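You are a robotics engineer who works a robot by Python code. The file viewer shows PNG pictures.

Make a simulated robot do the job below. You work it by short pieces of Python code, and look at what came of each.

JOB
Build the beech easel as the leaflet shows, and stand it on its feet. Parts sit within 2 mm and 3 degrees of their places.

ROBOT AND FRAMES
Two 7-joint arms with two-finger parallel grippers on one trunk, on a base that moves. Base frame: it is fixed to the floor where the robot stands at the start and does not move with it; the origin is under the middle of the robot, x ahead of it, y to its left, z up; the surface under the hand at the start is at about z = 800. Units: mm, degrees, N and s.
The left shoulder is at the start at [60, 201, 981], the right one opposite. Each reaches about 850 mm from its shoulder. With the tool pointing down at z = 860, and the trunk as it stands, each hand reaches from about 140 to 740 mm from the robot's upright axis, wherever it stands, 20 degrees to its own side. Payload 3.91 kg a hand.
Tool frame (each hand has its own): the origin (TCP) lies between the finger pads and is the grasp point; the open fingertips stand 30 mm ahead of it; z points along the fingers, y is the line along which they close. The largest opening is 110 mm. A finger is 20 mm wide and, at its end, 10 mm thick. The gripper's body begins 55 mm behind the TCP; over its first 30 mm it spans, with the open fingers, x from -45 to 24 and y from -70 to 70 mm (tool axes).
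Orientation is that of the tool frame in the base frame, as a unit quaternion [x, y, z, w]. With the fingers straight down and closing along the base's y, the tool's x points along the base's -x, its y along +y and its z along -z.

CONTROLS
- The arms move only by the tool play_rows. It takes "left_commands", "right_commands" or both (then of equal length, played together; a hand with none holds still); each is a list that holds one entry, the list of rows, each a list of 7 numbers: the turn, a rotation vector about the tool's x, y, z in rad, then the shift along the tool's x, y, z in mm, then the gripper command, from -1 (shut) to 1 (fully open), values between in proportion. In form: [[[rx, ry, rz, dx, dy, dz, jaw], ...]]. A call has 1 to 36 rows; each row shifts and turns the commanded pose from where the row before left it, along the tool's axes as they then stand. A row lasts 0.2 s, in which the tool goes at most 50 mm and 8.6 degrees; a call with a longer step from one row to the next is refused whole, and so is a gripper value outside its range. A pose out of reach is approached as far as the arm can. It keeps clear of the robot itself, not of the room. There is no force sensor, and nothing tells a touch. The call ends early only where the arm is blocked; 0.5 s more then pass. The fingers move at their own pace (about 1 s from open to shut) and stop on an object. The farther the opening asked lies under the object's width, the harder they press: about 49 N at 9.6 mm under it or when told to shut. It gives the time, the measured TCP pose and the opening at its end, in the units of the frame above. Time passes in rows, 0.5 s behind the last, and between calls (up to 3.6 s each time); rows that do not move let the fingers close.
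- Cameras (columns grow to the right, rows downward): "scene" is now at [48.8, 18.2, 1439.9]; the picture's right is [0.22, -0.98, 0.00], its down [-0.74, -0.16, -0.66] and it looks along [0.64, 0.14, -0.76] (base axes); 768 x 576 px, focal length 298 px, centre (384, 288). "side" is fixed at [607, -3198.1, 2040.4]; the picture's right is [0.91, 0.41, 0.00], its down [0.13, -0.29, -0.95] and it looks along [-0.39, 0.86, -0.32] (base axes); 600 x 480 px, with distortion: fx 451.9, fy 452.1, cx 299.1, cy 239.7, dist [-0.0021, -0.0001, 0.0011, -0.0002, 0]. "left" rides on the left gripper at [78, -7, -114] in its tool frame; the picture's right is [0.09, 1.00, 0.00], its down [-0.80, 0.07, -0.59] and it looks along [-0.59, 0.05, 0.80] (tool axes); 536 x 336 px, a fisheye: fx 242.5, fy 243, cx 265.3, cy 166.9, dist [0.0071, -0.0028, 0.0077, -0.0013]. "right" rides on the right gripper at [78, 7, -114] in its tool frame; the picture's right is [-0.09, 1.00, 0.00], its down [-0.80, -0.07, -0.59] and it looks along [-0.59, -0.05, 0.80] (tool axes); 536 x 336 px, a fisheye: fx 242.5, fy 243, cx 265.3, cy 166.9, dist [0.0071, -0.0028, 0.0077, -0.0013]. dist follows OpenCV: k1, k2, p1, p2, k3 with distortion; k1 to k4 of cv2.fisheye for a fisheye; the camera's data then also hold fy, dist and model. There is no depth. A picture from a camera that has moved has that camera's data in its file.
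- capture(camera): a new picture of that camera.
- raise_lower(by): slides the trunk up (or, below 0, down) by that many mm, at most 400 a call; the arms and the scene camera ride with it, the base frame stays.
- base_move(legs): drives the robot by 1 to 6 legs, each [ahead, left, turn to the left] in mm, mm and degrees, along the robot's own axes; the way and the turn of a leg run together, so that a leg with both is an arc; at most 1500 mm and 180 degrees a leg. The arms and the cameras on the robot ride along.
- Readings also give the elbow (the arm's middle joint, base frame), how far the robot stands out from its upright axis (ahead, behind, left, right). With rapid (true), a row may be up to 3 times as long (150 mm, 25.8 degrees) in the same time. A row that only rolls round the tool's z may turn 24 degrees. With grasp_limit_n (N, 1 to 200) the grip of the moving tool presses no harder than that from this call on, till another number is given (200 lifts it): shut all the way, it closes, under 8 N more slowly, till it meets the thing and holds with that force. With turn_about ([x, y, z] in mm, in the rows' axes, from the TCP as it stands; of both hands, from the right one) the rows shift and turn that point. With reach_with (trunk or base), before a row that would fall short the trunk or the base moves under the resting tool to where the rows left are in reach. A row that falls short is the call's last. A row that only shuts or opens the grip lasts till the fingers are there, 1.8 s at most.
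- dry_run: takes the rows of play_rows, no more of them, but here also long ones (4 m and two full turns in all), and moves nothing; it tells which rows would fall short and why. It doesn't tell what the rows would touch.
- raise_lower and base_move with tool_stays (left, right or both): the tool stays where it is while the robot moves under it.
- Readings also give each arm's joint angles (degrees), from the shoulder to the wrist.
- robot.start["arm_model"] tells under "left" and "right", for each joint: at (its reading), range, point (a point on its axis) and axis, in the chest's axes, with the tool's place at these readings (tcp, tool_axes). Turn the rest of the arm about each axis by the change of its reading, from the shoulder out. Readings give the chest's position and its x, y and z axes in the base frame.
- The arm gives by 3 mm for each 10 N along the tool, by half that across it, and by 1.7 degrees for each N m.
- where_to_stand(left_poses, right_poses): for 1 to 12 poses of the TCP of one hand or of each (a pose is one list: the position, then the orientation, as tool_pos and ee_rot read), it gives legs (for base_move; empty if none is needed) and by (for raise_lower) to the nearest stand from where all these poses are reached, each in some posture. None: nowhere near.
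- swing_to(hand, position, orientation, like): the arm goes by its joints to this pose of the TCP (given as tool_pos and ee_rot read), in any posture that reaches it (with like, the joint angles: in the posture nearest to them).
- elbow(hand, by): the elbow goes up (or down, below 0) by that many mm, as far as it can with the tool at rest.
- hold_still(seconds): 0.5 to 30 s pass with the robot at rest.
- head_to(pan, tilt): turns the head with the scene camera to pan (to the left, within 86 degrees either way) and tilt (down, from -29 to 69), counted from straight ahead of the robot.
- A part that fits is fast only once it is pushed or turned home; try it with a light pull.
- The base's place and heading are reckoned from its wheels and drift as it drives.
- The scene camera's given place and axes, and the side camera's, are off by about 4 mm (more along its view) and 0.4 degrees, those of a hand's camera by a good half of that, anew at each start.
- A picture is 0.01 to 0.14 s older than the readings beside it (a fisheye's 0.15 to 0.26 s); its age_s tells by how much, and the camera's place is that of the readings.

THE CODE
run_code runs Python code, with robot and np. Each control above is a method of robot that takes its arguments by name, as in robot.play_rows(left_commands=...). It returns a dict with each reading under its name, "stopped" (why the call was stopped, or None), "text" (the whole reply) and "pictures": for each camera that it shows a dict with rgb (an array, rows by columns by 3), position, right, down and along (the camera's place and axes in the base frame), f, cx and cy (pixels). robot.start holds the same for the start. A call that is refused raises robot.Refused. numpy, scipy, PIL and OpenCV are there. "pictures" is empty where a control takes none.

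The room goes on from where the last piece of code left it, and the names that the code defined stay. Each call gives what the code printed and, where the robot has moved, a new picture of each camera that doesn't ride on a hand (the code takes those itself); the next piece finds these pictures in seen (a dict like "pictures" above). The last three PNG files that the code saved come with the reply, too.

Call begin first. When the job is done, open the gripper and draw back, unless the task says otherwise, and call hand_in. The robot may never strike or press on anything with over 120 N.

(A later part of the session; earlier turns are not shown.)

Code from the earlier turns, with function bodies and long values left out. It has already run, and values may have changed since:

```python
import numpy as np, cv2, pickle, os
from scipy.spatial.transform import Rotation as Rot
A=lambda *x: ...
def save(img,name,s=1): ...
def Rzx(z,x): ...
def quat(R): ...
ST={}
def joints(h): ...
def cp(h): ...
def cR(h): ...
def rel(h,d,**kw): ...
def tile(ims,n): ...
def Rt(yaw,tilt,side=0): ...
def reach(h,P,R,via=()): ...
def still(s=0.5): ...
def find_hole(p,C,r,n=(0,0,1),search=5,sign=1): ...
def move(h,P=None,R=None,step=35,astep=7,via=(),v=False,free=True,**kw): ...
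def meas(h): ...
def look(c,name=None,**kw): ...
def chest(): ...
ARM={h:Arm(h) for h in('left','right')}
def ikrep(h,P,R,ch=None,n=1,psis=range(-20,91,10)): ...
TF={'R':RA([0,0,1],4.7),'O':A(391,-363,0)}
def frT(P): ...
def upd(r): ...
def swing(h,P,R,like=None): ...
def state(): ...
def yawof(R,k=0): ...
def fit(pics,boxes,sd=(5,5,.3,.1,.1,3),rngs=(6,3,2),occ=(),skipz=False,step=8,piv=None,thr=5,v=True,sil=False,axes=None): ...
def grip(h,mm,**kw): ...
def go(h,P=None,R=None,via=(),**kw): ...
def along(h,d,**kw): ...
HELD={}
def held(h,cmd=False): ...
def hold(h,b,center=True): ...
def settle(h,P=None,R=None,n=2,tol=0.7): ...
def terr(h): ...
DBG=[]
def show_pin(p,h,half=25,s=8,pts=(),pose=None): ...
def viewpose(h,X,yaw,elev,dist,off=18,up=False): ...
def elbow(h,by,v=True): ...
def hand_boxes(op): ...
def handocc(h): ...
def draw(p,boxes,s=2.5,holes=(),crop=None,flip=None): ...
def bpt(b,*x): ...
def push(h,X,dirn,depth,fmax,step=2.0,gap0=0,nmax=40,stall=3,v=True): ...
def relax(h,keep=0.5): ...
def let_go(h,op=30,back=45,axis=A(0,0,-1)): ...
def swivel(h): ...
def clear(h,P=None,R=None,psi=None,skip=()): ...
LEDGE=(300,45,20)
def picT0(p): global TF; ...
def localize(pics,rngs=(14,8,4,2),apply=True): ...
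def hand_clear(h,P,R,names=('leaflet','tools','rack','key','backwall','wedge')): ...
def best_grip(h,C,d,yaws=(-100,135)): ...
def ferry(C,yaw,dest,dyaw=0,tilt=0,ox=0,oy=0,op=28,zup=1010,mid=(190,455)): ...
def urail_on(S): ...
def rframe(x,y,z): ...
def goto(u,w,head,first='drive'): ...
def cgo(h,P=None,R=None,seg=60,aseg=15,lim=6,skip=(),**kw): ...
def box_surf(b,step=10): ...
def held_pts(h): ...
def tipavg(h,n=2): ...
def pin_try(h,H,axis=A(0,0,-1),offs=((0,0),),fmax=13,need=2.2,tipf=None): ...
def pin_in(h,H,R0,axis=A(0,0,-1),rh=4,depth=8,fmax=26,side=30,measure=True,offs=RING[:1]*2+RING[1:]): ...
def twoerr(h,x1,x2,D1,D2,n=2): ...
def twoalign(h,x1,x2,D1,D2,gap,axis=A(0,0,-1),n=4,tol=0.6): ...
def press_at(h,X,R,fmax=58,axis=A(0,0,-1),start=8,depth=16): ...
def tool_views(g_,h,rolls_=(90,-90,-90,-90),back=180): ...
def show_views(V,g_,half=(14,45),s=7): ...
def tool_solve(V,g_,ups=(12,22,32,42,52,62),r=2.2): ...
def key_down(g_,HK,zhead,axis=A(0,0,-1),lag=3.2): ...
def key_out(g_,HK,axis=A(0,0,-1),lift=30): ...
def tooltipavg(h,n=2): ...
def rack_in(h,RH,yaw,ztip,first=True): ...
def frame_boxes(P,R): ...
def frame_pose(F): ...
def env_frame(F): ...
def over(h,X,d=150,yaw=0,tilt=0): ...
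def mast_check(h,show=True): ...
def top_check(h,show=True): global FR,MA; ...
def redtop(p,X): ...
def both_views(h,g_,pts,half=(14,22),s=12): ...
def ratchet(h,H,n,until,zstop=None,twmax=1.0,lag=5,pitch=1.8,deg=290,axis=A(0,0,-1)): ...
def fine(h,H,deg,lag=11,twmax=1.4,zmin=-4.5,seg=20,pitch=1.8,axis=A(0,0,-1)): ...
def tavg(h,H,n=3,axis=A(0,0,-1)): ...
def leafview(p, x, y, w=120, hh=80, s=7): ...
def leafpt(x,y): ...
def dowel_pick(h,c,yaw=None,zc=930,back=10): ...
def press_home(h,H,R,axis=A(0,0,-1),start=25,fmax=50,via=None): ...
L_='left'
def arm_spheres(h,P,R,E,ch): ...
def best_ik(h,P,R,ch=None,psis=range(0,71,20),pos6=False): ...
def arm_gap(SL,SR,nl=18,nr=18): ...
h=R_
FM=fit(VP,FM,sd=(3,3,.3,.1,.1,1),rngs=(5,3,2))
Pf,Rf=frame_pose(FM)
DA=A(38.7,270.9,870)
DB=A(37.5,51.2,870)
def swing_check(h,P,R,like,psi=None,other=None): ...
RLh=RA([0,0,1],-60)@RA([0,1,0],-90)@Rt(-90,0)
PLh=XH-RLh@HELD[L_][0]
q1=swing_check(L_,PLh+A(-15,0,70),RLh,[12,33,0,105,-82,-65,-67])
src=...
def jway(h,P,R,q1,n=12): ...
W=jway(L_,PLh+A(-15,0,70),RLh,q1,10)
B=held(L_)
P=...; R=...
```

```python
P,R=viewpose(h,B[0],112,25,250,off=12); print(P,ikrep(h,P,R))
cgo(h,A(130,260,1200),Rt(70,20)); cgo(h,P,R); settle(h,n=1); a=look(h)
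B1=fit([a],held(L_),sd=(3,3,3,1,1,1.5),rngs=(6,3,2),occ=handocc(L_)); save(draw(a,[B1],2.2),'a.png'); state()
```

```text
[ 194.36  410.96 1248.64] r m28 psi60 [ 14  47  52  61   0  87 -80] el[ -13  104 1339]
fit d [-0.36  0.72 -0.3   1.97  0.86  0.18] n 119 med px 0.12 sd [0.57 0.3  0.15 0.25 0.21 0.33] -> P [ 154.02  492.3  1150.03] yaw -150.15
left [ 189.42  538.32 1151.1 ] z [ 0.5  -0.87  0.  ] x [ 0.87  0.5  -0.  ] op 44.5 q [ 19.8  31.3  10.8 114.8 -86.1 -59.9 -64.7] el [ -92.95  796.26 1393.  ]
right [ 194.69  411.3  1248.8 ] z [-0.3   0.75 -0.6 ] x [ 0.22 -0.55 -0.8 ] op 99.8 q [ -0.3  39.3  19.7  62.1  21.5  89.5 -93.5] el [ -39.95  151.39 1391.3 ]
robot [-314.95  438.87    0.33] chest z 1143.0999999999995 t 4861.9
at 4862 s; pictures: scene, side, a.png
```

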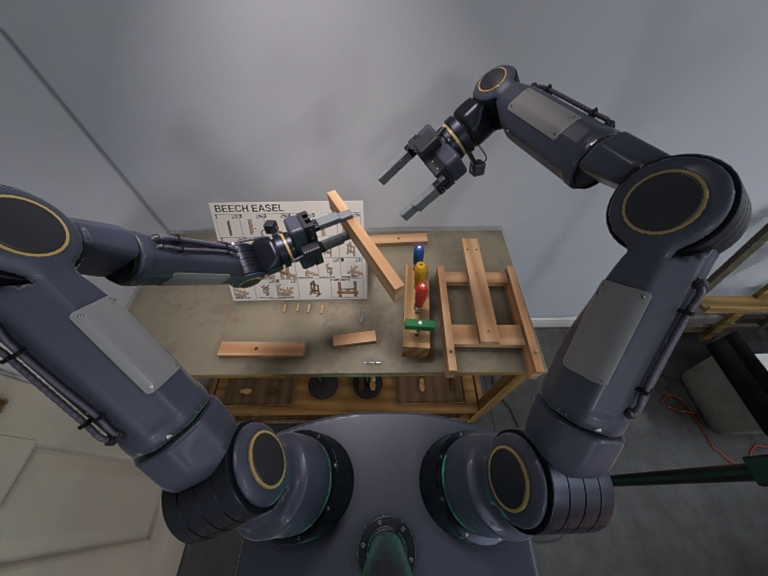

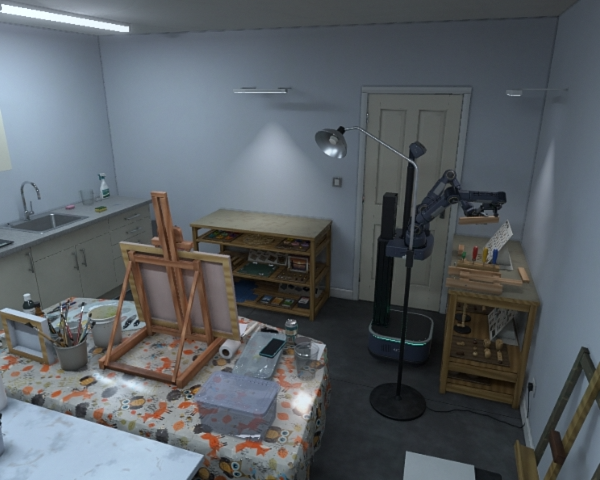

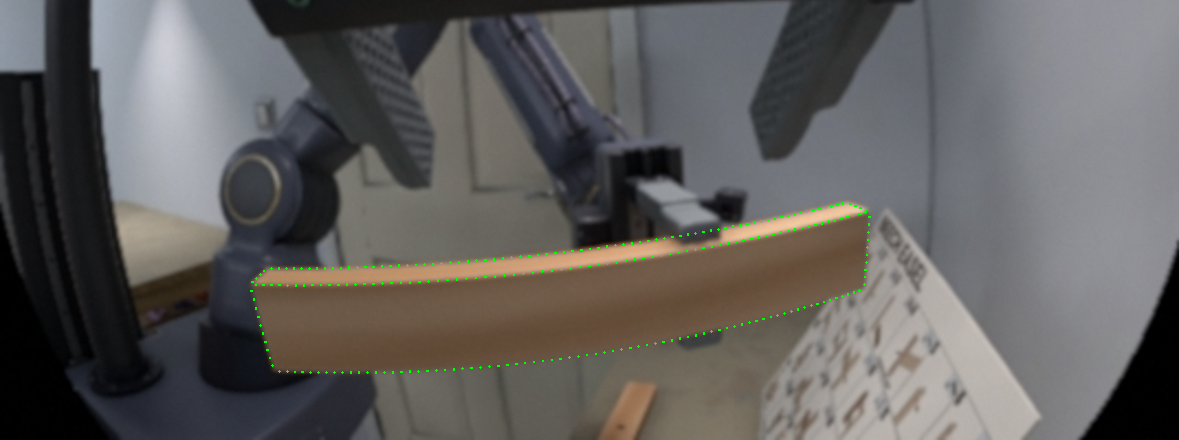

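```python
go(L_,PLh+A(-15,0,-10),RLh); settle(L_,n=1)
B=held(L_); Bc=B[0]+A(-.2,.4,0); yawB=yawof(B[1])+180; print(Bc,yawB)
RRh=Rt(yawB,0); PRh=Bc+A(0,0,21)
grip(h,52)
print(ikrep(h,PRh,RRh),ikrep(h,PRh+A(0,0,80),RRh))
cgo(h,A(150,440,1230),Rt(60,10)); cgo(h,PRh+A(0,0,75),RRh); settle(h,n=1); a=look(h)
B2=fit([a],held(L_),sd=(2,2,1,.5,.5,1),rngs=(5,3,2),occ=handocc(L_)); save(draw(a,[B2],2.2),'a.png'); state()
```

```text
[ 154.59  490.47 1098.88] 30.06491313374454
right opening 52.3 err [ 0.44 -0.96 -0.54]
r m44 psi0 [-50  47 -24  76   0  71   2] el[ -96  334 1426] r m31 psi0 [-52  44 -25  65   0  84   2] el[-109  326 1435]
fit d [ 0.6  -1.12 -0.37  0.08 -0.06  0.11] n 38 med px 0.15 sd [1.79 1.06 0.82 0.5  0.49 0.09] -> P [ 154.75  490.   1098.41] yaw -149.83
left [ 189.02  538.25 1098.4 ] z [ 0.5  -0.86  0.  ] x [ 0.86  0.5  -0.  ] op 44.5 q [ 21.3  39.3   9.7 114.5 -84.5 -61.4 -73.5] el [ -57.26  804.39 1361.8 ]
right [ 155.79  489.54 1195.8 ] z [ 0. -0. -1.] x [-0.87 -0.5   0.  ] op 52.3 q [-42.1  41.5  -6.8  66.8 -11.8  84.1   9.2] el [ -88.6   295.32 1434.8 ]
robot [-314.95  438.87    0.33] chest z 1143.5999999999995 t 4876.3
at 4876 s; pictures: scene, side, a.png
```

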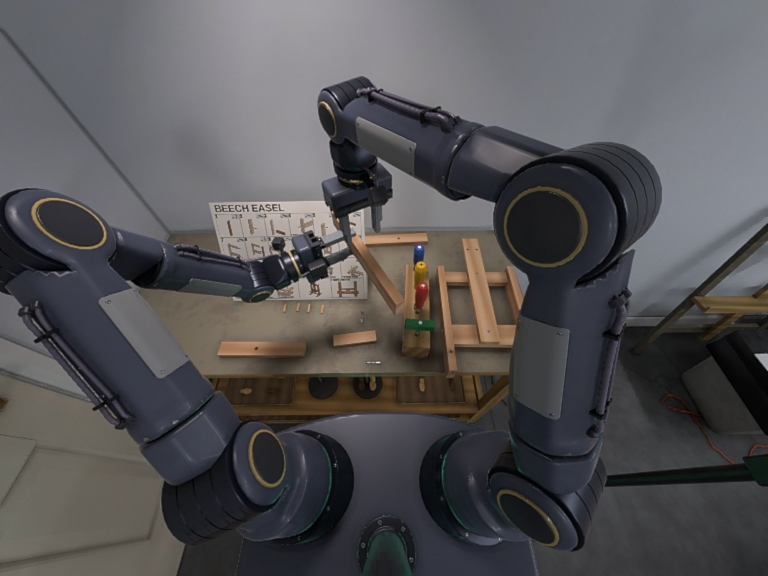

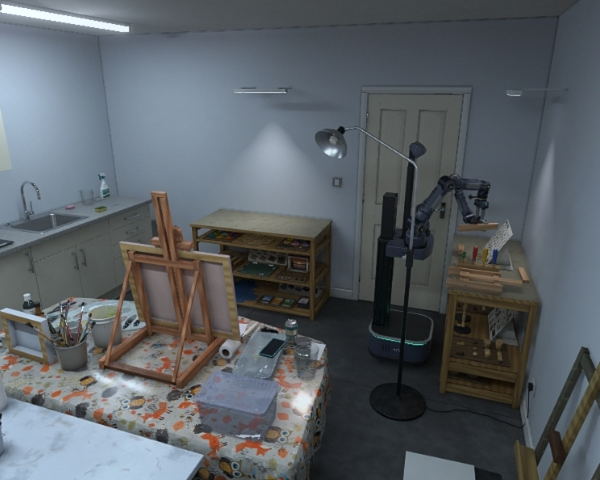

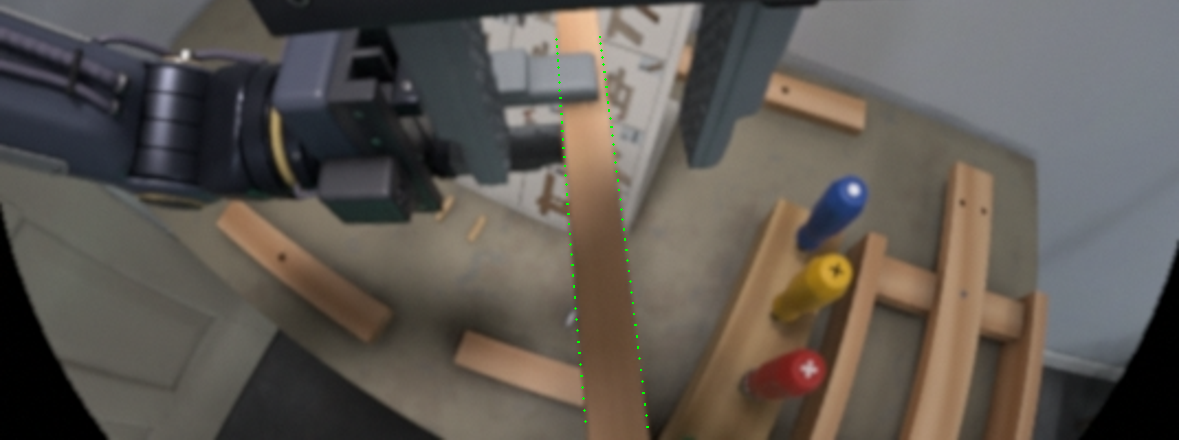

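```python
PRh=B2[0]+A(0,0,23); print(reach(h,PRh,RRh))
go(h,PRh,RRh,step=12); print(settle(h,n=1)); grip(h,26); grip(h,0)
assert 17<ST['right_opening']<21
Bw=held(L_); Bw[0]=Bw[0]+A(0.3,-0.5,0)
hold(h,Bw); print(terr(L_),terr(h))
grip(L_,66); along(L_,-70,step=15,free=False); HELD[L_]=None
grip(L_,110); state()
```

```text
(True, 'every row is in reach')
(array([-0.89,  0.76,  0.35]), array([0.21, 0.07, 0.03]))
right opening 26.1 err [ 0.27  0.1  -0.21]
right opening 19.3 err [ 0.65 -0.23  0.09]
in hand [-0.67 -0.   24.36] y was 0.68
(array([-0.35,  1.64, -1.97]), array([-0.04, -0.03,  0.13])) (array([0.13, 0.12, 0.99]), array([ 0.03,  0.15, -0.04]))
left opening 65.6 err [-0.38 -0.86  0.1 ]
left opening 109.7 err [0.54 1.86 0.4 ]
left [ 155.83  600.13 1100.4 ] z [ 0.5  -0.86 -0.  ] x [ 0.86  0.5  -0.  ] op 109.7 q [ 28.8  34.    5.3 117.6 -94.  -68.9 -70. ] el [ -92.6  821.7 1374.1]
right [ 152.84  490.46 1121.2 ] z [-0.  0. -1.] x [-0.86 -0.5   0.  ] op 19.3 q [-40.2  44.1  -6.8  76.2 -12.   72.   10. ] el [ -76.6   299.05 1425.  ]
robot [-314.95  438.87    0.33] chest z 1143.5999999999995 t 4887.1
at 4887 s; pictures: scene, side
```

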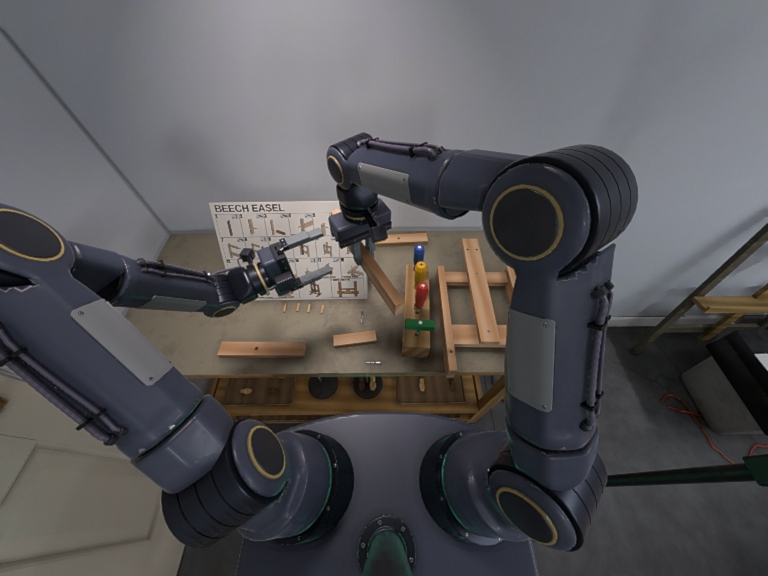

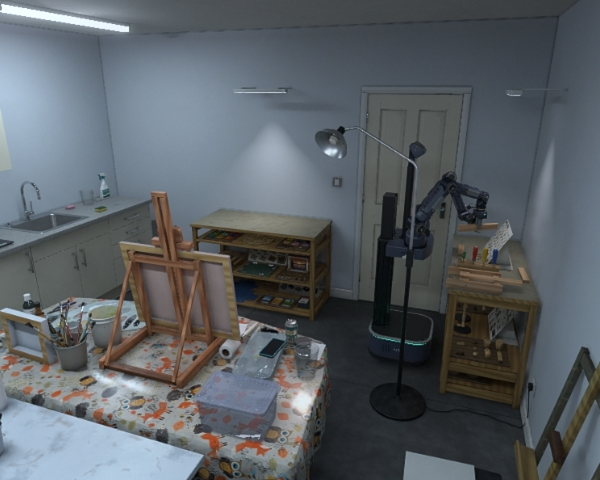

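```python
go(h,cp(h)+A(0,0,70)); 
RLv=Rzx(A(0.5,-0.866,0),(0,0,-1)); PLv=A(115,570,1075); print(ikrep(L_,PLv,RLv,n=3), clear(L_,PLv,RLv), reach(L_,PLv,RLv))
```

```text
l m26 psi0 [  0  41 -29 126 -82 -89   9] el[ -35  729 1383] | l m26 psi10 [ 13  38 -14 126 -86 -80   8] el[ -54  775 1379] | l m26 psi20 [ 26  37   2 126 -89 -70   8] el[ -75  819 1366] [(148, 'foot1', 38), (168, 'tools', 42), (170, 'clampP', 38)] (True, 'every row is in reach')
at 4888 s; pictures: scene, side
```

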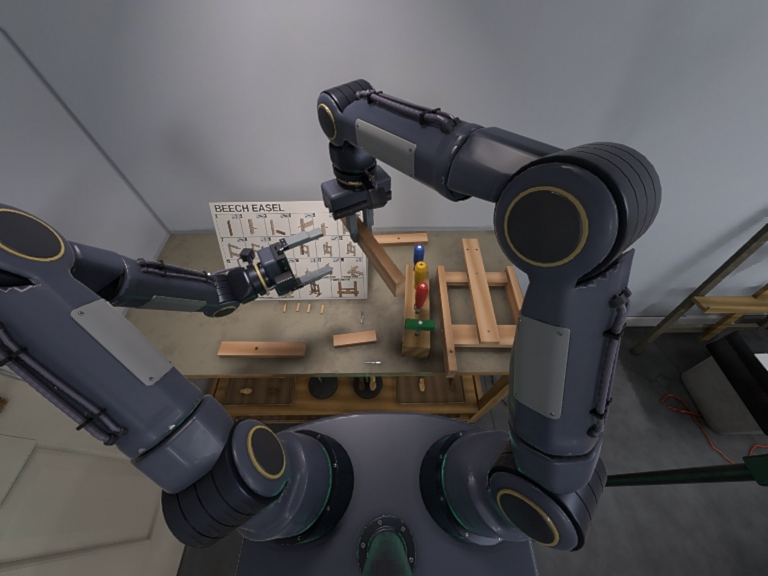

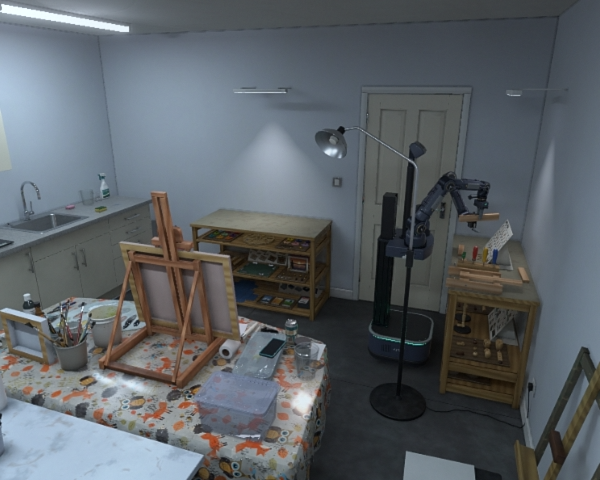

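```python
grip(L_,0); cgo(L_,PLv+A(0,0,10),RLv); settle(L_,n=1)
src=r'''
def inhand_pic(viewer,holder):
    """picture of the viewer's camera, re-expressed in the holder's tool frame"""
    p=look(viewer); ps=[meas(holder),(still(),meas(holder))[1]]
    P=np.mean([x[0] for x in ps],0); R=Rot.from_matrix([x[1] for x in ps]).mean().as_matrix()
    q=dict(p); q['position']=R.T@(p['position']-P)
    for k in('right','down','along'): q[k]=R.T@p[k]
    q['P']=R.T@(p['P']-P); q['R']=R.T@p['R']; return q
def tool_occ(h): return [(np.zeros(3),np.eye(3),lo,hi) for lo,hi in hand_boxes(ST[h+'_opening'])]
'''
open('h31.py','w').write(src); exec(compile(src,'h31.py','exec'))
IV=[inhand_pic(L_,h)]
P0=cp(h); go(h,P0+A(0,0,-15),Rt(yawB,0,35) if (Rt(yawB,0,35)[:,2]@A(-.5,.87,0))>0 else Rt(yawB,0,-35)); settle(h,n=1); IV.append(inhand_pic(L_,h))
Bh=fit(IV,HELD[h],sd=(3,1,3,.5,2,.5),rngs=(6,3,2),occ=tool_occ(h)); print(Bh[0],Bh[1].round(3))
hs=[]
for p in IV:
    for x in(-110,110):
        r=find_hole(p,bpt(Bh,x,-22.5,0),4,n=Bh[1][:,1],search=4); hs.append(r[0]); print(Bh[1].T@(r[0]-Bh[0]),r[1:],'tool',r[0])
save(tile([draw(p,[Bh],2.2,holes=hs) for p in IV],1),'a.png')
```

```text
left opening 0.0 err [-0.84  0.86  0.6 ]
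fit d [ 0.2   0.63 -1.85  0.18 -0.08 -0.19] n 118 med px 0.17 sd [0.26 0.18 0.14 0.37 0.09 0.06] -> P [-0.48  0.63 22.51] yaw -0.19
[-0.48  0.63 22.51] [[ 1.  0.  0.]
 [-0.  0.  1.]
 [ 0. -1.  0.]]
[-110.91  -22.5     0.17] (3.92889502133445, np.float32(0.7968309)) tool [-111.46    1.1    44.61]
[110.45 -22.5   -0.26] (3.846289632620711, np.float32(0.6066204)) tool [109.89  -0.06  45.4 ]
[-111.37  -22.5     0.08] (3.887782623948465, np.float32(0.9628261)) tool [-111.93    1.01   44.61]
[110.97 -22.5   -0.08] (4.253294204375975, np.float32(0.65330845)) tool [110.41   0.12  45.4 ]
at 4903 s; pictures: scene, side, a.png
```

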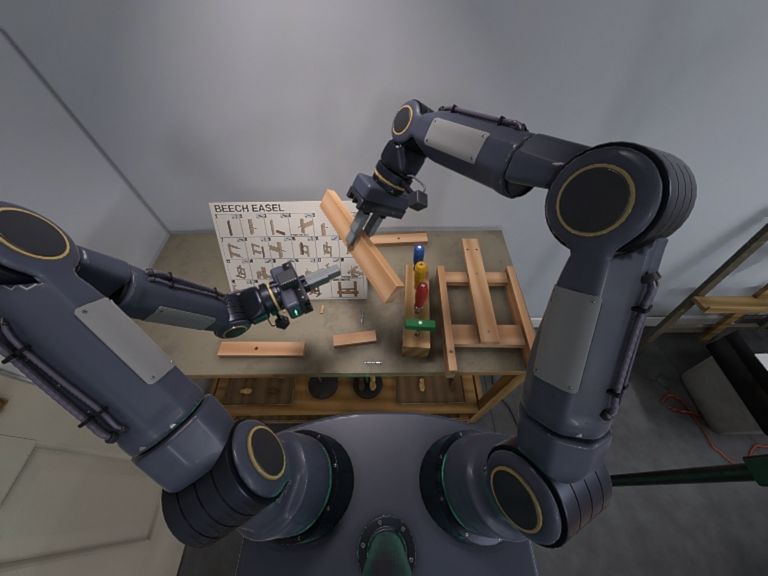

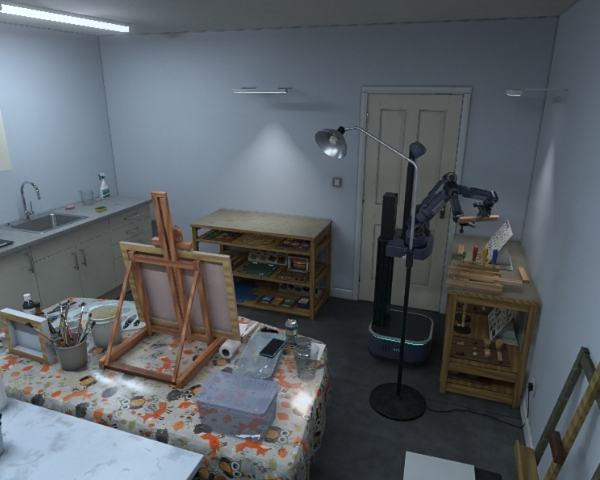

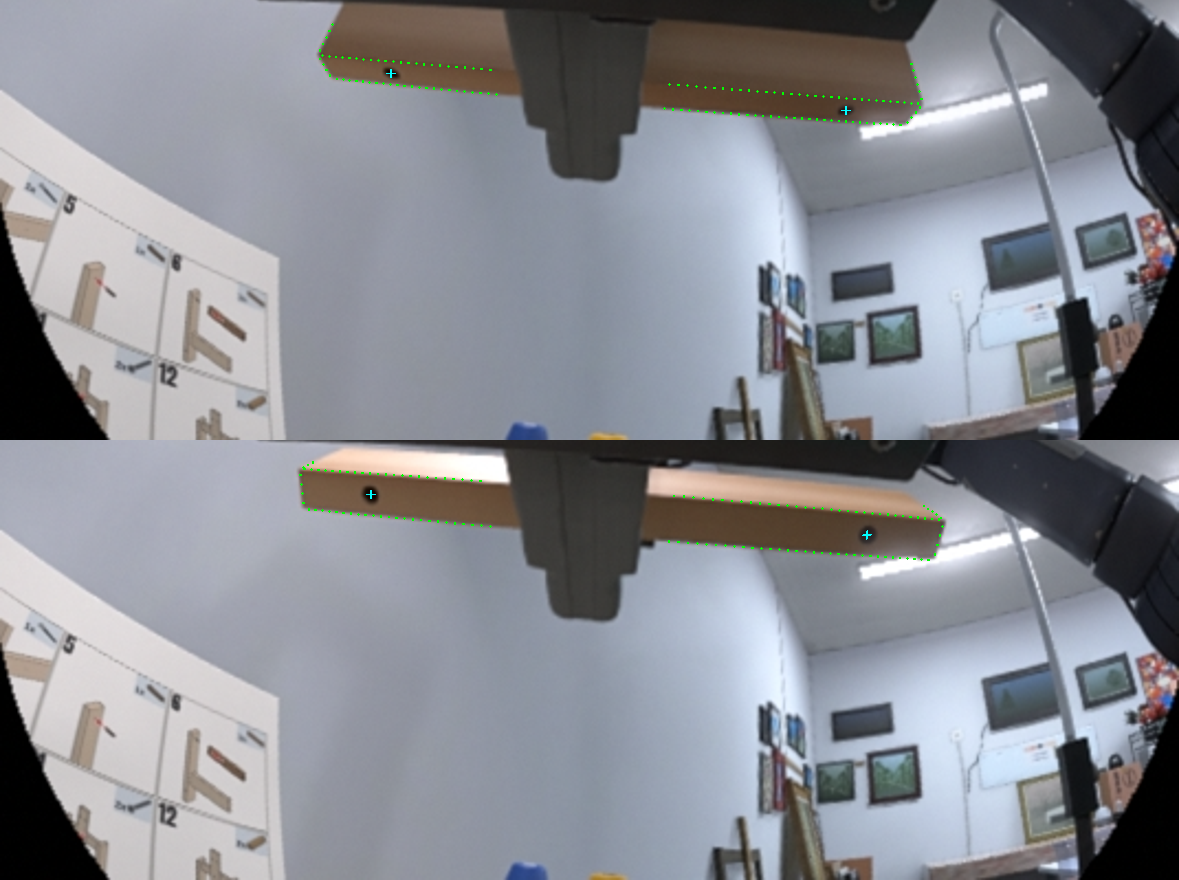

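```python
HELD[h][0]=A(-0.7,0,24.0); print(HELD[h][1].round(4))
go(h,A(150,480,1190),Rt(yawB,0))
cgo(L_,A(80,640,1085),RLv)
cgo(h,A(80,300,1150),Rt(60,0)); cgo(h,A(38,161,1060),Rt(89.7,0))
Pp,Rp=A(60,660,1090),Rt(0,10)
q1=swing_check(L_,Pp,Rp,[12,6,19,122,-31,49,25])
W=jway(L_,Pp,Rp,q1,8); print(reach(L_,*W[-1],via=W[:-1]))
for P,R in W: move(L_,P,R,astep=7)
state()
```

```text
[[ 1.  0. -0.]
 [ 0.  0.  1.]
 [ 0. -1.  0.]]
q [  37.   30.   -1.  125. -103.  -77.   14.] -> [ 12.   6.  20. 122. -31.  49.  26.] m30 arm (137, 'leaflet', 46, np.float64(0.46)) other 271 load (999,) load-other 999 self 999 tcp [  60.  639. 1058.] [ 179.  692. 1090.]
(True, 'every row is in reach')
left [  59.2   659.52 1090.  ] z [ 0.17  0.   -0.98] x [-0.98 -0.01 -0.17] op 0.0 q [ 27.9   7.2  37.5 121.5 -34.1  50.6  28.7] el [-218.32  773.73 1454.3 ]
right [  39.55  160.83 1058.2 ] z [ 0.  0. -1.] x [-0. -1. -0.] op 19.3 q [ -6.5   8.4 -13.9 120.2 -22.9  51.1 -82.3] el [-205.73  128.8  1459.8 ]
robot [-314.95  438.87    0.33] chest z 1143.4999999999995 t 4920.6
at 4921 s; pictures: scene, side
```

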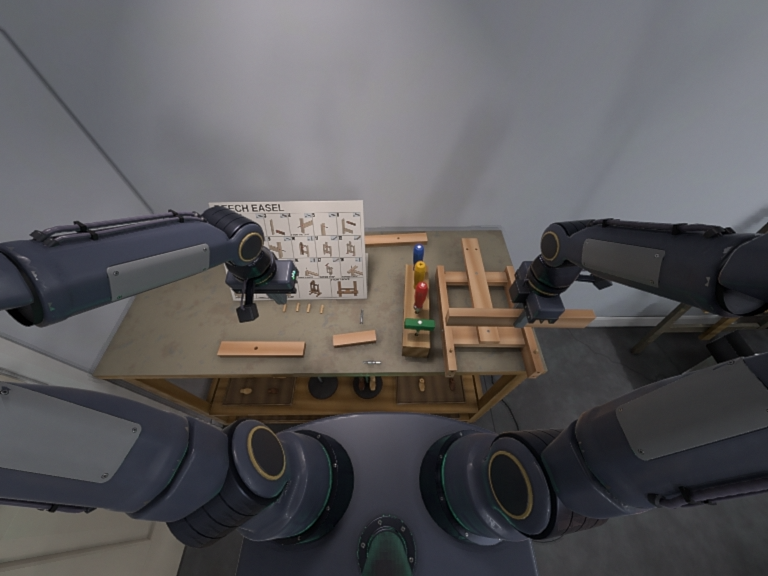

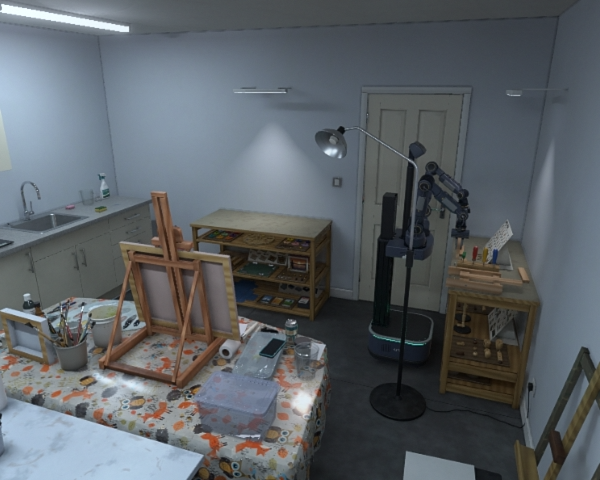

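```python
Dm=(DA+DB)/2; R=Rt(89.7,0); P=Dm+A(0,0,46.5)-R@A(-0.7,0,0)
cgo(h,P+A(0,0,40),R); go(h,P+A(0,0,5),R,step=8); settle(h,n=2)
x1=(-110,-22.5,0); x2=(110,-22.5,0)
twoalign(h,x1,x2,DA,DB,3.0)
X=bpt(held(h),0,-22.5,0); g=X[2]-856
got,F=push(h,X,(0,0,-1),g-7,22,step=1.5,gap0=g); print(twoerr(h,x1,x2,DA,DB))
```

```text
nearest (19, 'key', -1, [38.0, 160.0, 956.0])
  e [-0.87 -0.6   2.87] [-0.86 -0.9   2.79]
  e [ 0.15 -0.13  0.43] [ 0.23 -0.43  0.05]
push 16.9:3N 15.8:5N 13.6:2N 13.1:6N 11.5:5N 10.3:7N 10.2:11N 9.2:13N 8.6:16N 7.8:18N 8.1:24N | lat [0.14 1.72 0.  ] rot [-0.16  0.05 -0.09]
[[ 0.25  1.39 -6.44]
 [ 0.26  1.09 -6.21]]
at 4941 s; pictures: scene, side
```

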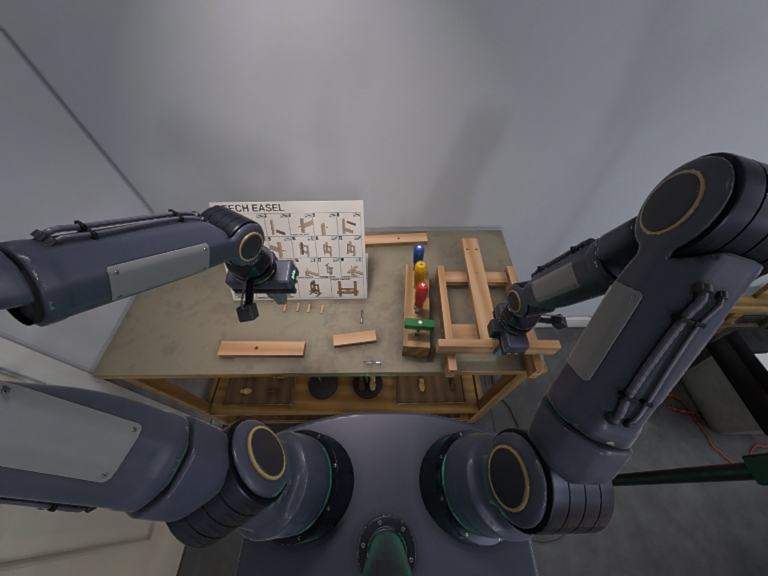

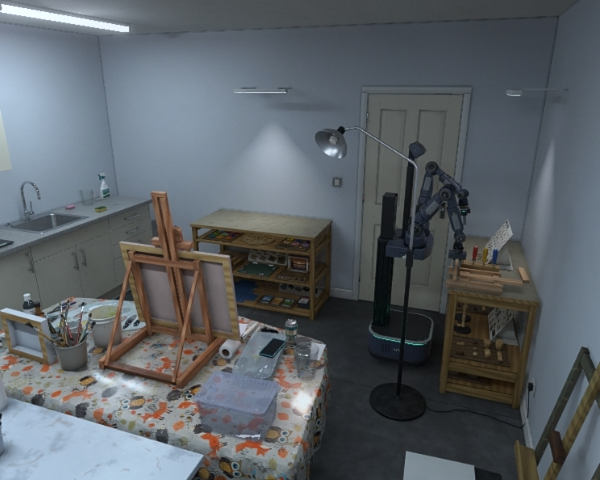

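```python
relax(h,0.5)
X=bpt(held(h),0,-22.5,0); g=X[2]-856
got,F=push(h,X,(0,0,-1),g+1,48,step=2.5,gap0=g); print(twoerr(h,x1,x2,DA,DB,1)); relax(h,0)
grip(h,40); rel(h,(0,0,60),free=False,step=15); HELD[h]=None; grip(h,0)
Rp=Rt(20,0)
for X in[A(DA[0],DA[1]+1,901),A(DB[0],DB[1]+1,901)]:
    go(h,X+A(0,0,70),Rp); print(press_at(h,X,Rp,fmax=50,start=8))
```

```text
push 7.2:8N 7.1:16N 6.9:24N 6.7:31N 5.8:37N 4.9:42N 3.8:46N 2.4:50N | lat [ 0.58 -0.1   0.  ] rot [-0.14 -0.08 -0.04]
[[  0.55   0.7  -11.8 ]
 [  0.8    0.4  -11.49]]
right opening 39.6 err [-0.02 -0.99  0.27]
right opening 0.2 err [ 1.32  0.91 -0.23]
push 4.2:0N 4.7:9N 4.1:17N 3.8:26N 1.9:30N 2.0:40N 0.1:44N -0.0:53N | lat [-0.66  0.18  0.  ] rot [-0.69  0.2  -0.1 ]
-0.0436782623645513
push 4.1:0N 3.7:7N 3.6:17N 1.7:20N 1.7:30N 0.2:36N -0.2:44N 0.2:55N | lat [-0.59 -0.17  0.  ] rot [ 0.04 -0.5   0.04]
0.20669370897121553
at 4983 s; pictures: scene, side
```

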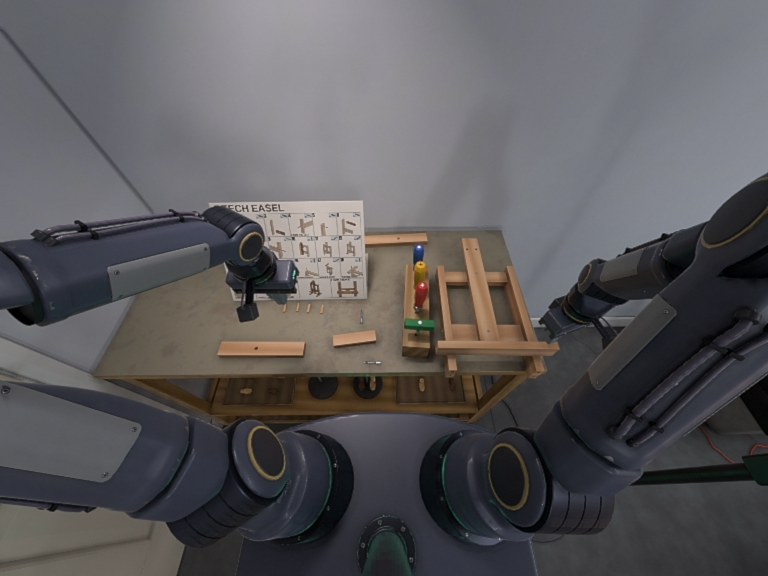

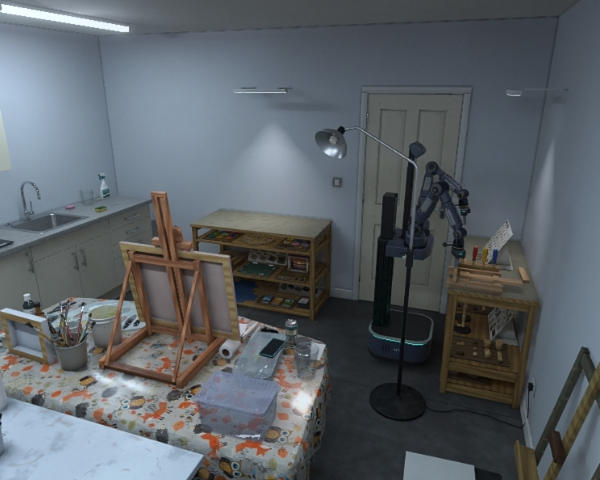

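```python
X=A(DA[0],DA[1]+1,901); go(h,X+A(0,0,70),Rp); print(press_at(h,X,Rp,fmax=48,start=6))
LE=[Pf+Rf@A(-120,0,50.5),np.stack([Rf[:,1],Rf[:,2],Rf[:,0]],1),-A(LEDGE)/2,A(LEDGE)/2]
grip(h,100); FM=FM[:5]+[LE]; env_frame(FM)
V=[]
for X,yaw in[(DB,150),(DA,150)]:
    X=A(X[0]+10,X[1],856); P,R=viewpose(h,X,yaw,30,210,off=8); print(P,clear(h,P,R),ikrep(h,P,R))
```

```text
push 3.0:0N -0.4:0N -0.2:10N -0.3:19N -0.3:29N -0.3:39N -0.4:49N | lat [ 0.69 -0.47  0.  ] rot [-0.26 -0.05 -0.12]
-0.3802268613576416
right opening 100.4 err [-0.    0.89 -0.3 ]
[ 90.1   34.84 951.15] [(nan, 'no ik')] r m7 psi30 [  38   59   15   60  -22  107 -165] el[ -26   10 1247]
[ 91.3  254.54 951.15] [(8, 'key', 42), (28, 'ledge', 46), (30, 'tools', 41)] r m27 psi40 [  24   58   24   81  -13   88 -139] el[   9   66 1268]
at 4998 s; pictures: scene, side
```

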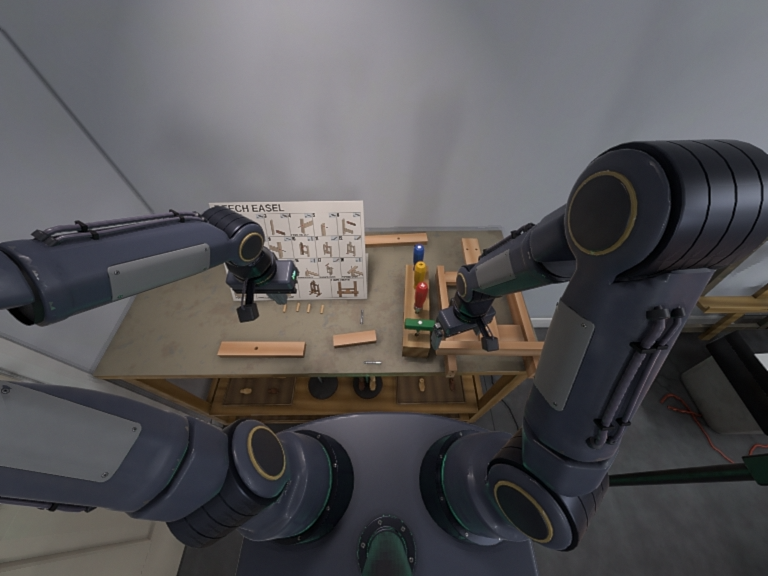

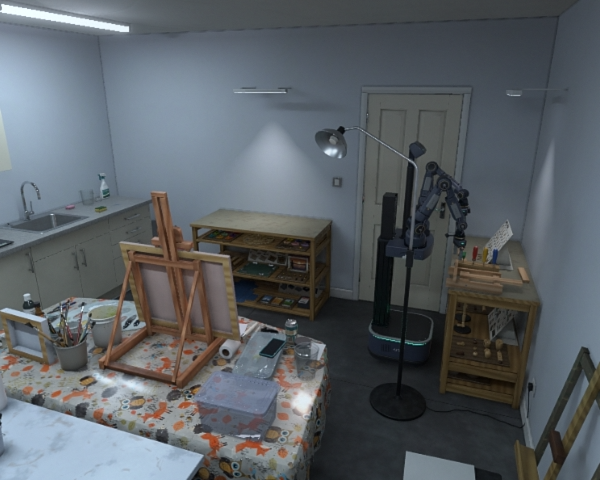

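```python
cgo(h,A(40,250,1080),Rt(0,0),lim=0); cgo(L_,A(70,900,1090),Rt(0,20)); cgo(h,A(130,330,1100),Rt(0,20)); cgo(h,A(150,570,1080),Rt(0,35),seg=80)
a,a2=dowel_pick(h,(201,641)); save(tile([DBG[-1],show_pin(a2,h)],2),'a.png'); state()
```

```text
right cmd [  39.13  264.6  1001.33] err [ 1.11  1.86 -3.43] [ 0.23  0.02 -0.13] open 100.4
right cmd [ 100.    303.33 1093.33] err [-1.51  0.09  3.17] [ 0.09 -0.12 -0.01] open 100.4
right opening 40.5 err [ 1.03 -1.3   0.3 ]
dowel [197.69 639.75 804.  ] yaw -0.5 L 32.6 W 7.6
clear [(24, 'foot1', 38), (30, 'leaflet', 46)]
right opening 28.4 err [ 0.11 -1.3   2.42]
down [-0.5   0.94 -0.6 ]
right opening 12.4 err [-0.34  0.43  1.02]
right opening 6.0 err [0.05 1.7  0.92]
[array([ 0.1 ,  0.  , 34.51]), array([-0.71,  0.  ,  0.71]), 30, 4]
opening 6.0
left [  69.99  899.38 1088.6 ] z [ 0.34  0.   -0.94] x [-0.94  0.   -0.34] op 0.0 q [ 57.3   6.1  22.  107.   -9.   39.6 -34.5] el [-239.41  784.29 1452.2 ]
right [173.55 640.95 853.5 ] z [ 0.71 -0.01 -0.71] x [-0.71  0.01 -0.71] op 6.0 q [-74.8  95.7 -38.8  75.7 -35.2  17.  104.2] el [-168.28  554.1  1228.2 ]
robot [-314.95  438.87    0.33] chest z 1146.8999999999996 t 5032.6
at 5033 s; pictures: scene, side, a.png
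```

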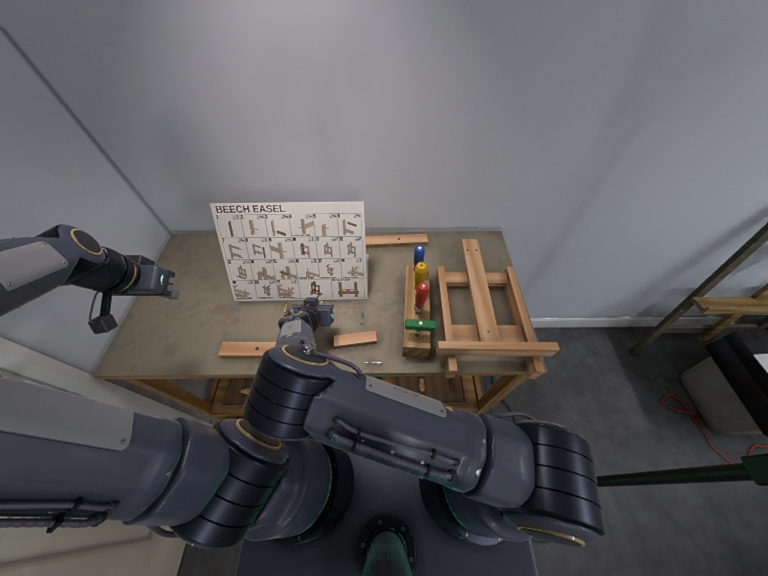

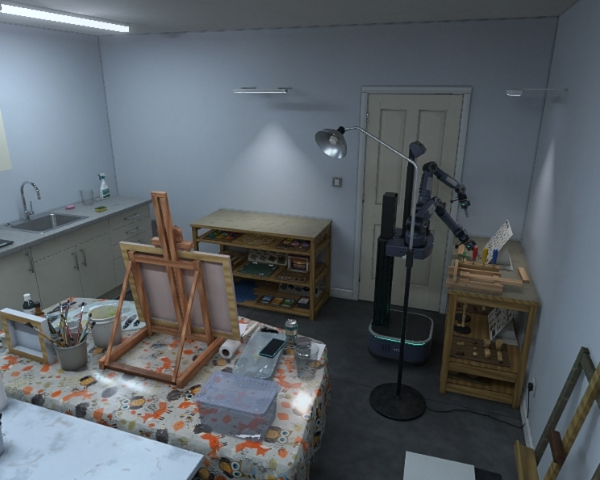

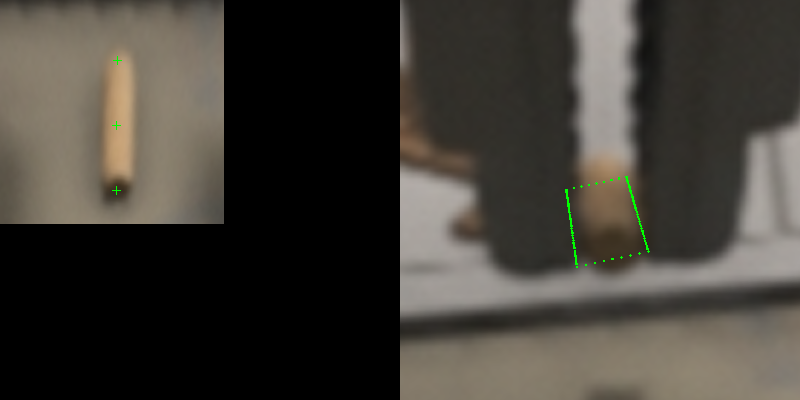

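```python
cgo(h,A(160,600,940),Rt(0,45)); cgo(h,A(150,520,1070),Rt(0,35)); cgo(h,A(130,290,1090),Rt(-30,0),seg=80); print(joints(h),ST['right_elbow'])
cgo(h,A(230,170,1020),Rt(-100,-10),seg=80); print(joints(h)); cgo(h,A(360,170,940),Rt(-160,-45),seg=80); print(joints(h))
HM1=Pf+Rf@A(240.3,14.2,28.2); HM2=Pf+Rf@A(240.3,-15.8,28.2); print(HM1,HM2)
H1=pin_in(h,HM1,Rt(-160,-45),depth=8,fmax=17); print(joints(h))
```

```text
[-31.8  26.2 -22.8 100.6 -11.2  59.3  47.3] [-126.81  208.67 1455.1 ]
[-11.6  42.4 -32.5  81.   13.6  57.8  80. ]
[14.2 52.8 -2.  80.9 62.7 11.7 79.3]
[398.41 174.18 856.7 ] [398.28 144.18 856.83]
hole [398.86 174.09 856.7 ] d [ 0.45 -0.09  0.  ] r 3.5 q 0.79
push 3.5:2N 0.3:0N -0.1:0N -2.2:0N -1.8:5N -2.7:8N -4.3:8N | lat [ 1.23 -0.42  0.  ] rot [-0.02  0.29 -0.01]
push -5.3:7N -5.1:16N -6.6:19N | lat [0.65 0.63 0.  ] rot [ 0.13 -0.12  0.02]
[18.7 61.   2.5 74.3 64.6  9.6 73.5]
at 5075 s; pictures: scene, side, pin.png
```

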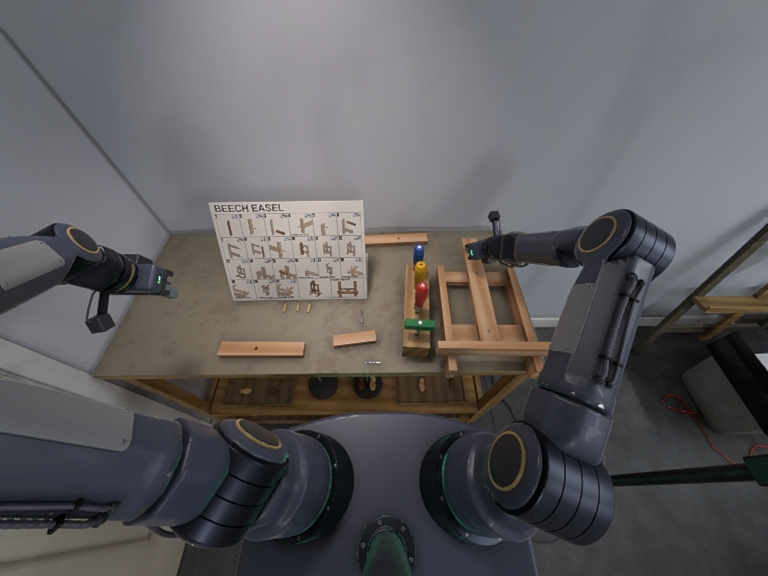

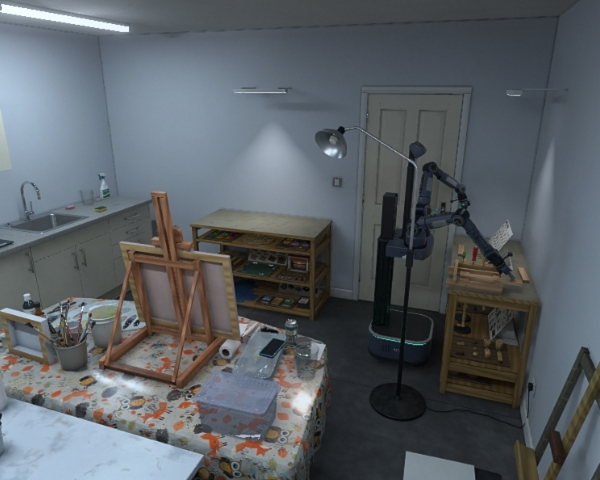

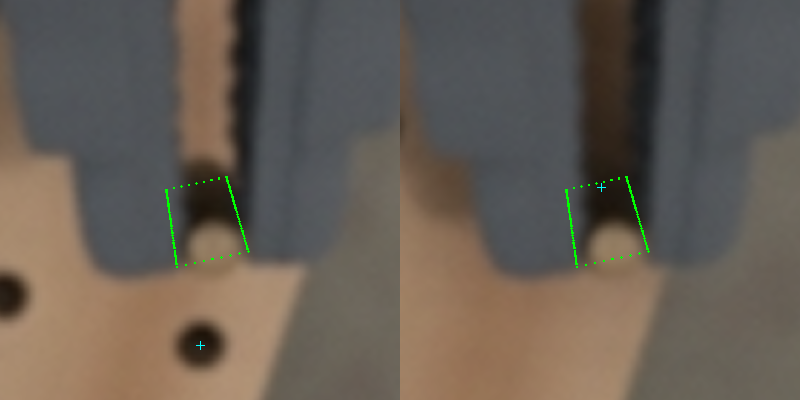

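```python
let_go(h,op=22)
cgo(h,A(330,165,960),Rt(-150,-40)); cgo(h,A(230,170,1030),Rt(-100,-10),seg=80); cgo(h,A(130,290,1095),Rt(-30,0),seg=80); cgo(h,A(150,450,1085),Rt(0,25),seg=80); elbow(h,40); print(joints(h),swivel(h))
cgo(h,A(150,600,1060),Rt(5,35),seg=80); print(joints(h),swivel(h))
a,a2=dowel_pick(h,(199,680),yaw=8); save(tile([DBG[-1],show_pin(a2,h)],2),'a.png'); state()
```

```text
right opening 22.0 err [ 0.21 -0.1   0.28]
right cmd [361.77 159.35 936.73] err [-2.18  2.7   1.37] [-0.01  0.03 -0.31] open 22.0
right cmd [330. 165. 960.] err [-0.78  2.77 -2.  ] [ 0.25 -0.29 -0.33] open 22.0
right elbow [-133.98  286.3  1456.3 ]
[-51.6  35.3 -19.3 103.6 -32.3  37.4  57.4] 5.662515739965294
right cmd [ 150.  600. 1060.] err [ 2.02  0.01 -3.3 ] [-0.04 -0.16 -0.28] open 22.0
[-66.2  55.1 -22.8  89.9 -36.4  32.9  73.7] -5.812327099732794
right opening 40.1 err [ 2.03  0.21 -3.1 ]
dowel [200.8  680.89 804.  ] yaw 0.9 L 33.0 W 8.3
clear [(15, 'foot1', 38), (24, 'leaflet', 42)]
right opening 28.0 err [0.6  0.45 1.32]
down [ 1.11 -0.33 -1.12]
right opening 12.1 err [ 0.91 -0.3   0.12]
right opening 6.0 err [ 0.81 -0.39  0.22]
[array([-0.06,  0.  , 33.78]), array([-0.71,  0.  ,  0.7 ]), 30, 4]
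opening 6.0
left [  69.87  900.49 1089.  ] z [ 0.34  0.   -0.94] x [-0.94  0.   -0.34] op 0.0 q [ 57.3   5.7  22.1 106.7  -8.8  40.3 -34.6] el [-239.33  781.28 1448.1 ]
right [177.31 675.97 854.1 ] z [ 0.7   0.1  -0.71] x [-0.71 -0.09 -0.7 ] op 6.0 q [-73.4  95.6 -37.7  71.8 -36.2  13.8  97.6] el [-157.82  549.03 1224.9 ]
robot [-314.95  438.87    0.33] chest z 1142.9999999999995 t 5108.6
at 5109 s; pictures: scene, side, a.png
```

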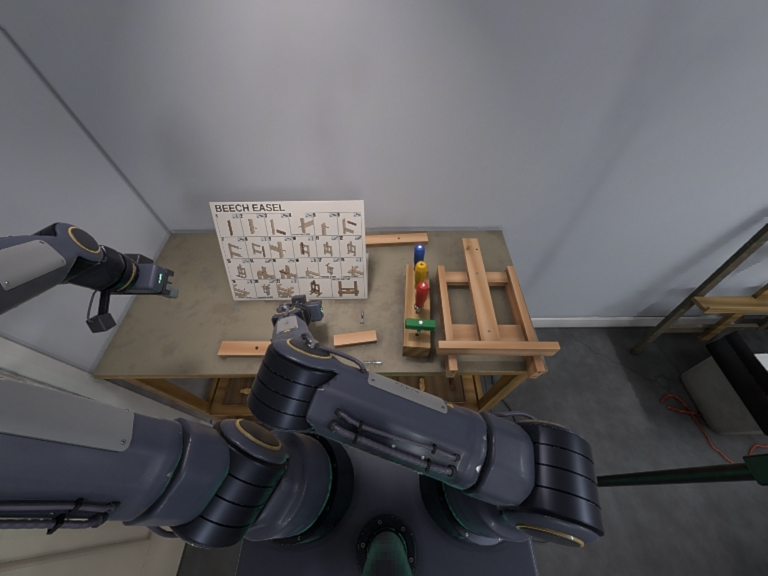

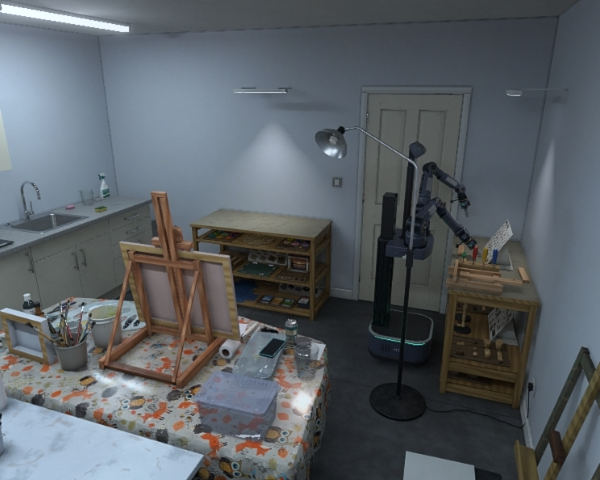

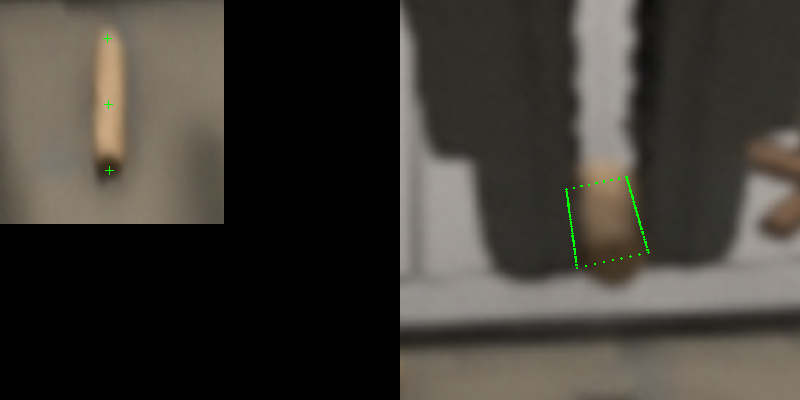

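```python
cgo(h,A(160,620,950),Rt(5,45)); cgo(h,A(150,520,1070),Rt(0,35)); cgo(h,A(130,290,1090),Rt(-30,0),seg=80)
cgo(h,A(230,170,1020),Rt(-100,-10),seg=80); cgo(h,A(350,135,940),Rt(-162,-45),seg=80); print(joints(h))
H2=pin_in(h,HM2+A(0.8,0,0),Rt(-162,-45),depth=8,fmax=17); print(joints(h))
```

```text
right cmd [ 254.  163. 1004.] err [-1.56 -3.17 -0.9 ] [ 0.01  0.   -0.45] open 6.0
[19.  51.1  0.  82.4 65.4 11.5 74.6]
hole [398.21 143.94 856.83] d [-0.86 -0.25  0.  ] r 3.4 q 0.79
push 1.6:0N 0.7:0N -1.6:0N -2.8:0N -3.8:0N | lat [-0.7   0.59  0.  ] rot [-0.1  -0.11  0.07]
push -4.3:7N -6.2:7N -6.5:14N -7.8:17N | lat [ 0.2  -0.55  0.  ] rot [-0.44  0.01 -0.06]
[21.4 61.1  2.2 72.9 66.1 11.6 71.4]
at 5144 s; pictures: scene, side, pin.png
```

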